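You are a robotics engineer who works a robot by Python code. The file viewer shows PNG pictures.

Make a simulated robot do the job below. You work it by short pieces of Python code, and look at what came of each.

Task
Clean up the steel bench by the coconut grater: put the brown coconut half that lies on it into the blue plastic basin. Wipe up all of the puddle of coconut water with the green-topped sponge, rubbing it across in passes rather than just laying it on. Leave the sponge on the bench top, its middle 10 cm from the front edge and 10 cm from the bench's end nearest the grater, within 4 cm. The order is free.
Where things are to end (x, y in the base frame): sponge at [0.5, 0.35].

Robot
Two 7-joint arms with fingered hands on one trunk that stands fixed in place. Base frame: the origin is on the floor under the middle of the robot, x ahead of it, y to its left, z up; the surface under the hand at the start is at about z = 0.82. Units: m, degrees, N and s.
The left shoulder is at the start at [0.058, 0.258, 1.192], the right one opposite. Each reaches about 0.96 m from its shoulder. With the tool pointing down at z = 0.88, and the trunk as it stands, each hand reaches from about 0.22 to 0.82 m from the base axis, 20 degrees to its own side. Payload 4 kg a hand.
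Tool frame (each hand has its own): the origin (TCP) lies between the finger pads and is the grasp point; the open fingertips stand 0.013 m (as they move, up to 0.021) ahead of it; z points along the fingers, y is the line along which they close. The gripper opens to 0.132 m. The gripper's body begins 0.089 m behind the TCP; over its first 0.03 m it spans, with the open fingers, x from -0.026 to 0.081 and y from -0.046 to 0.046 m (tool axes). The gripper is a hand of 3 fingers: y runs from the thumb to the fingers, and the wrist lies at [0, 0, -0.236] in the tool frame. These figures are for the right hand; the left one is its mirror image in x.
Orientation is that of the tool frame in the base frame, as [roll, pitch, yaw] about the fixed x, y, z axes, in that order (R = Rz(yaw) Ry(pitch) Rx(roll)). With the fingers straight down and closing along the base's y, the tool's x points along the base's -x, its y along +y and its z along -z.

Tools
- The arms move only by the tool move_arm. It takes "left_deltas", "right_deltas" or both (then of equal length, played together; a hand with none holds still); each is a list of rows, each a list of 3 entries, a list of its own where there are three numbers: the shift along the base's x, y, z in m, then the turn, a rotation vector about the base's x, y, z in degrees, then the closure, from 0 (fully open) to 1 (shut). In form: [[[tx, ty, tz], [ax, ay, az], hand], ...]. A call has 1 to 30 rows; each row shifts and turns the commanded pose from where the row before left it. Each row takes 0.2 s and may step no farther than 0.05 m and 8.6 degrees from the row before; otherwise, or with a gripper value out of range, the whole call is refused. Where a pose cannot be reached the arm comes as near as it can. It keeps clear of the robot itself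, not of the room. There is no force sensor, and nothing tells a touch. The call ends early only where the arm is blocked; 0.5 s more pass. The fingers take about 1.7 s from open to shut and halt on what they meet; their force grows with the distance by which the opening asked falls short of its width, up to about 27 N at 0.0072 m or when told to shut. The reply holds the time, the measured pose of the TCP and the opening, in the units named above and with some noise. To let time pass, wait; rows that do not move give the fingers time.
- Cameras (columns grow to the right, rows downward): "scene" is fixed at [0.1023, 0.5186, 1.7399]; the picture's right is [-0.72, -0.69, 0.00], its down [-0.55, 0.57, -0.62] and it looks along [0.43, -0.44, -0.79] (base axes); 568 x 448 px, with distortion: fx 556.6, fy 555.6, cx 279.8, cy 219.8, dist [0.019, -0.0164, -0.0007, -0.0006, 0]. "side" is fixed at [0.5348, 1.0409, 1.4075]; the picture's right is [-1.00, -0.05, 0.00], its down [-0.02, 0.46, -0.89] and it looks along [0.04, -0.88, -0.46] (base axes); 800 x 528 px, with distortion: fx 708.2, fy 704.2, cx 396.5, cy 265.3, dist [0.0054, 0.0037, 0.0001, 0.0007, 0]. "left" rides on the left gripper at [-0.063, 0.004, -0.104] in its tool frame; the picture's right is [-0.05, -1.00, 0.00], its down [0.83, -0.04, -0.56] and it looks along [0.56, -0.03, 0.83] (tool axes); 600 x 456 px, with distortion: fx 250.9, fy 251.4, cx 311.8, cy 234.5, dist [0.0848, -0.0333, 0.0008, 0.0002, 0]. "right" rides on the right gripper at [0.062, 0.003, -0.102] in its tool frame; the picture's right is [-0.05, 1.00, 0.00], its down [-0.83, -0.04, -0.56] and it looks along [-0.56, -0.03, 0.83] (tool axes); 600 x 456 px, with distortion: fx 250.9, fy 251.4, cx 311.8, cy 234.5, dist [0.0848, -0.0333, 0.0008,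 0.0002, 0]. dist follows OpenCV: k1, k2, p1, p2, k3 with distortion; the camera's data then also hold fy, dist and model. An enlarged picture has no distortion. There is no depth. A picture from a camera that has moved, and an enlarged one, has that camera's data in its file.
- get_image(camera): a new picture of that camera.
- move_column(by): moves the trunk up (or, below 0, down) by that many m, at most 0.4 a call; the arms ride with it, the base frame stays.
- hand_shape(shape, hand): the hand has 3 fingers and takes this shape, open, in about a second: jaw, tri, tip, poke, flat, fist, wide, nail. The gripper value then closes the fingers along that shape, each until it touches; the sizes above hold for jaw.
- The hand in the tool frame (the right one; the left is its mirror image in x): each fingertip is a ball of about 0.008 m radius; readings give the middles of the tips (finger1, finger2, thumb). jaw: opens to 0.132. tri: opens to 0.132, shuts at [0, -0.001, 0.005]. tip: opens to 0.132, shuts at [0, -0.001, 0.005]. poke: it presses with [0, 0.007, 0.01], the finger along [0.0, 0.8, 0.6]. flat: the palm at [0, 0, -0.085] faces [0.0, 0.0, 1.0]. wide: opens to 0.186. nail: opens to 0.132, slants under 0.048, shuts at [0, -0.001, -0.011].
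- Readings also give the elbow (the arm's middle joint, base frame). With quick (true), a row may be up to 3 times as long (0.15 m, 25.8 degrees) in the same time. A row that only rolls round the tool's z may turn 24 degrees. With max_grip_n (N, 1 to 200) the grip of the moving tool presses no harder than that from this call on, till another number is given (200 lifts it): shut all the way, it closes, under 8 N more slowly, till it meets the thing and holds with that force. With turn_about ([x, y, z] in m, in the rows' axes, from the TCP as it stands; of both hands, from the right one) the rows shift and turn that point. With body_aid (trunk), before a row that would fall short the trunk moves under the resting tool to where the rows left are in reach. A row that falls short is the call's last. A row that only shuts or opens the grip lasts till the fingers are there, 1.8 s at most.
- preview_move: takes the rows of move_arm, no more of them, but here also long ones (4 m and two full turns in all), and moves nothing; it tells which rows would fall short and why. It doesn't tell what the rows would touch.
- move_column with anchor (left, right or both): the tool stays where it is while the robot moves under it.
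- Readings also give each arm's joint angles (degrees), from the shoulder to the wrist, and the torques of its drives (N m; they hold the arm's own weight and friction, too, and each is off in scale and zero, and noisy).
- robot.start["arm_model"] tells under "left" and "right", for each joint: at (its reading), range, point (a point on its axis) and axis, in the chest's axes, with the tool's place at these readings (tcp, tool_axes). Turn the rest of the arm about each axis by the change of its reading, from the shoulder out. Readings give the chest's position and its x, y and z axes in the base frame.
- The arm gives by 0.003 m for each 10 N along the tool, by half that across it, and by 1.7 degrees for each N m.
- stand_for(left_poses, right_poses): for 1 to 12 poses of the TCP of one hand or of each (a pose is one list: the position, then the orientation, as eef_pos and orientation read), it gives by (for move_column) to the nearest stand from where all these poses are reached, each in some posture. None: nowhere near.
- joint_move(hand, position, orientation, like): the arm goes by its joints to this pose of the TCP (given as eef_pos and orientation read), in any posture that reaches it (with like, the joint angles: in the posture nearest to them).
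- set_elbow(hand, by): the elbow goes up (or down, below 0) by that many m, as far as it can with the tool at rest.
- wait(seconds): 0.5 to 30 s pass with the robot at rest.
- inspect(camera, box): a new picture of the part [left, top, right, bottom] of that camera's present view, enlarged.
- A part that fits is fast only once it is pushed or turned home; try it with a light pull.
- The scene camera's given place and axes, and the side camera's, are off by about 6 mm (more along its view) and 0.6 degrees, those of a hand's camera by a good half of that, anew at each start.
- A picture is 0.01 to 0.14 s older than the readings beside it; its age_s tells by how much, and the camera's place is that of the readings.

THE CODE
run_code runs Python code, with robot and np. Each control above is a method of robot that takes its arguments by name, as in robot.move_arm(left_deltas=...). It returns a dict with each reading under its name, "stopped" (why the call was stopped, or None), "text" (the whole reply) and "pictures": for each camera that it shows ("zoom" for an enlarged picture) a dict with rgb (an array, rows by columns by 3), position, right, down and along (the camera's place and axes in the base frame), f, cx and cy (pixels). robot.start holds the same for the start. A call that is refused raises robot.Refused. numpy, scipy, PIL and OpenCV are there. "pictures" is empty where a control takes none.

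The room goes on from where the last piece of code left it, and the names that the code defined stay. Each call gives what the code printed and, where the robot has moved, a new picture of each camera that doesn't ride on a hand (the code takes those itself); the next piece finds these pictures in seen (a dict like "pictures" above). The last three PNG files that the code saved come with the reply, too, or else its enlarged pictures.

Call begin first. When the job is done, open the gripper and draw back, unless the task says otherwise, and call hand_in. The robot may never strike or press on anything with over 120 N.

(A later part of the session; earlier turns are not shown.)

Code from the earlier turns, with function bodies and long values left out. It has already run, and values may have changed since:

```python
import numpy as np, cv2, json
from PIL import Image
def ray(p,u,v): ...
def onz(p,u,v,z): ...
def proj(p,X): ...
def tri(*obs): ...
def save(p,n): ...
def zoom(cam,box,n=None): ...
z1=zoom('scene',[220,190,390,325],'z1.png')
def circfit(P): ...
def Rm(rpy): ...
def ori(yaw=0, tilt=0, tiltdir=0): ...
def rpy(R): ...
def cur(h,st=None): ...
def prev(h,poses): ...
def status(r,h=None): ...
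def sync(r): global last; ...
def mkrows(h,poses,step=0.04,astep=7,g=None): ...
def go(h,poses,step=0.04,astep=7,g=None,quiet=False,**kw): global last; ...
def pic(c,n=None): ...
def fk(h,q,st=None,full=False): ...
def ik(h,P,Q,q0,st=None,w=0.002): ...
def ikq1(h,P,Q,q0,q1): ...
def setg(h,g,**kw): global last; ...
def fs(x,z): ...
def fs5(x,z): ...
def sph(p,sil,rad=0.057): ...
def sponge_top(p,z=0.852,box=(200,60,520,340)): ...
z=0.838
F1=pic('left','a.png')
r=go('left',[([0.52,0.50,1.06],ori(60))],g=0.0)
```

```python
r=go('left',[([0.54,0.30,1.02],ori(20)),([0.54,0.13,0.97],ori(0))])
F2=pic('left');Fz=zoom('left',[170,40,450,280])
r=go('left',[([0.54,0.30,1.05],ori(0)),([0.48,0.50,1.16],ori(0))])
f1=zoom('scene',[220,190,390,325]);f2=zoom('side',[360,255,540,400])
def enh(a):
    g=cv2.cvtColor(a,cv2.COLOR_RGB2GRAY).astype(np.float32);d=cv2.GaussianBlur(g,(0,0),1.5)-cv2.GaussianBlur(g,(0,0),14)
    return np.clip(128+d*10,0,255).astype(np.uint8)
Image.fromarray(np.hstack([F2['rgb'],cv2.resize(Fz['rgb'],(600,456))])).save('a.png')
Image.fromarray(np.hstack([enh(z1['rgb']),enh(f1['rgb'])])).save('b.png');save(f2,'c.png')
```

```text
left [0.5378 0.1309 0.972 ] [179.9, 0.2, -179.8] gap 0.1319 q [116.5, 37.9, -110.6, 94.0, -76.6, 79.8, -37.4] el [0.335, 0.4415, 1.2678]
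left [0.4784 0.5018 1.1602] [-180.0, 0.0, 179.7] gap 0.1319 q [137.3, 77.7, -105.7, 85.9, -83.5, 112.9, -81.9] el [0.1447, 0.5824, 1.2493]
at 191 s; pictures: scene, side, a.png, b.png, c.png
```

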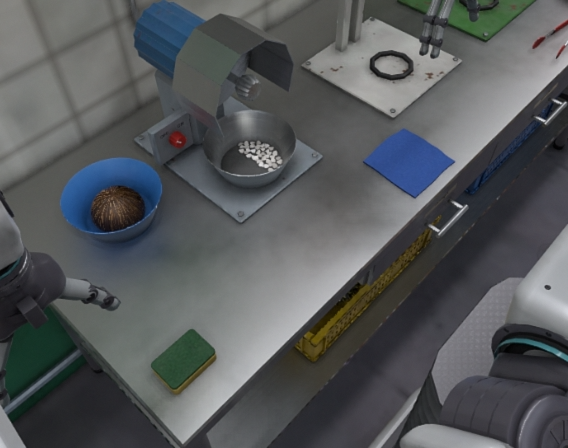

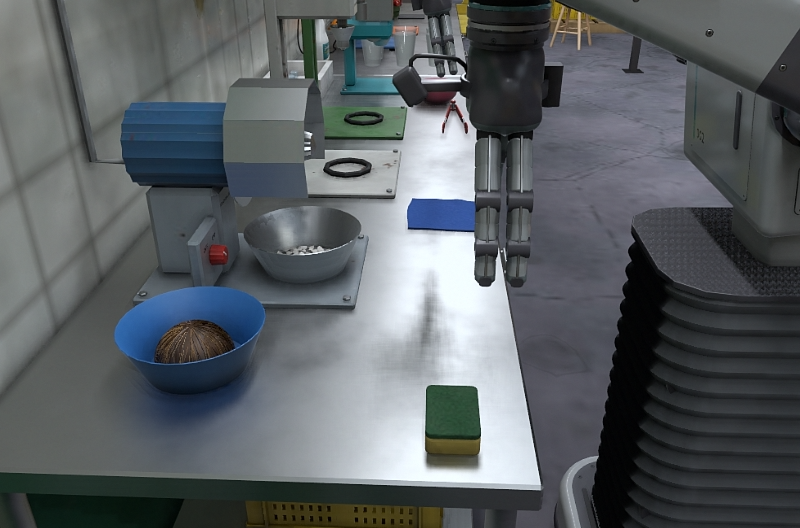

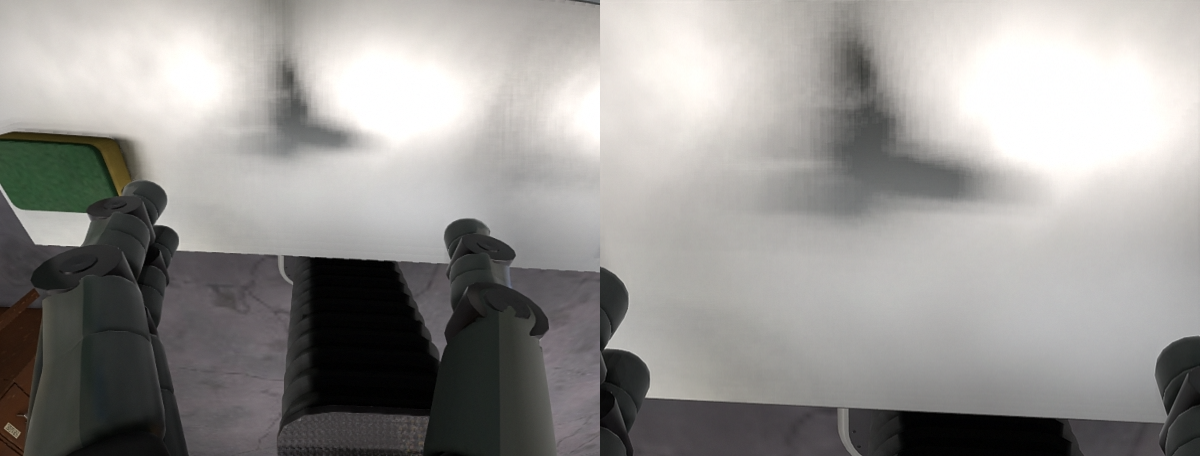

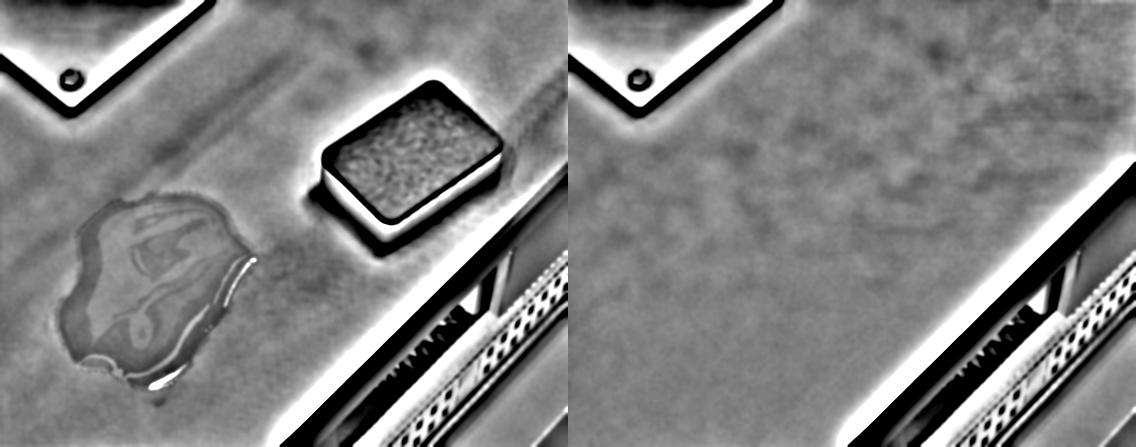

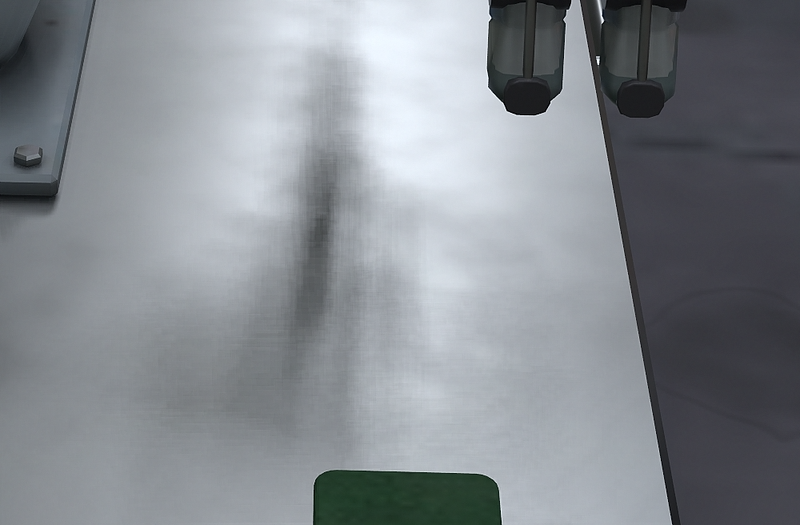

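Request:
hand_in()

```text
Handed in.
```

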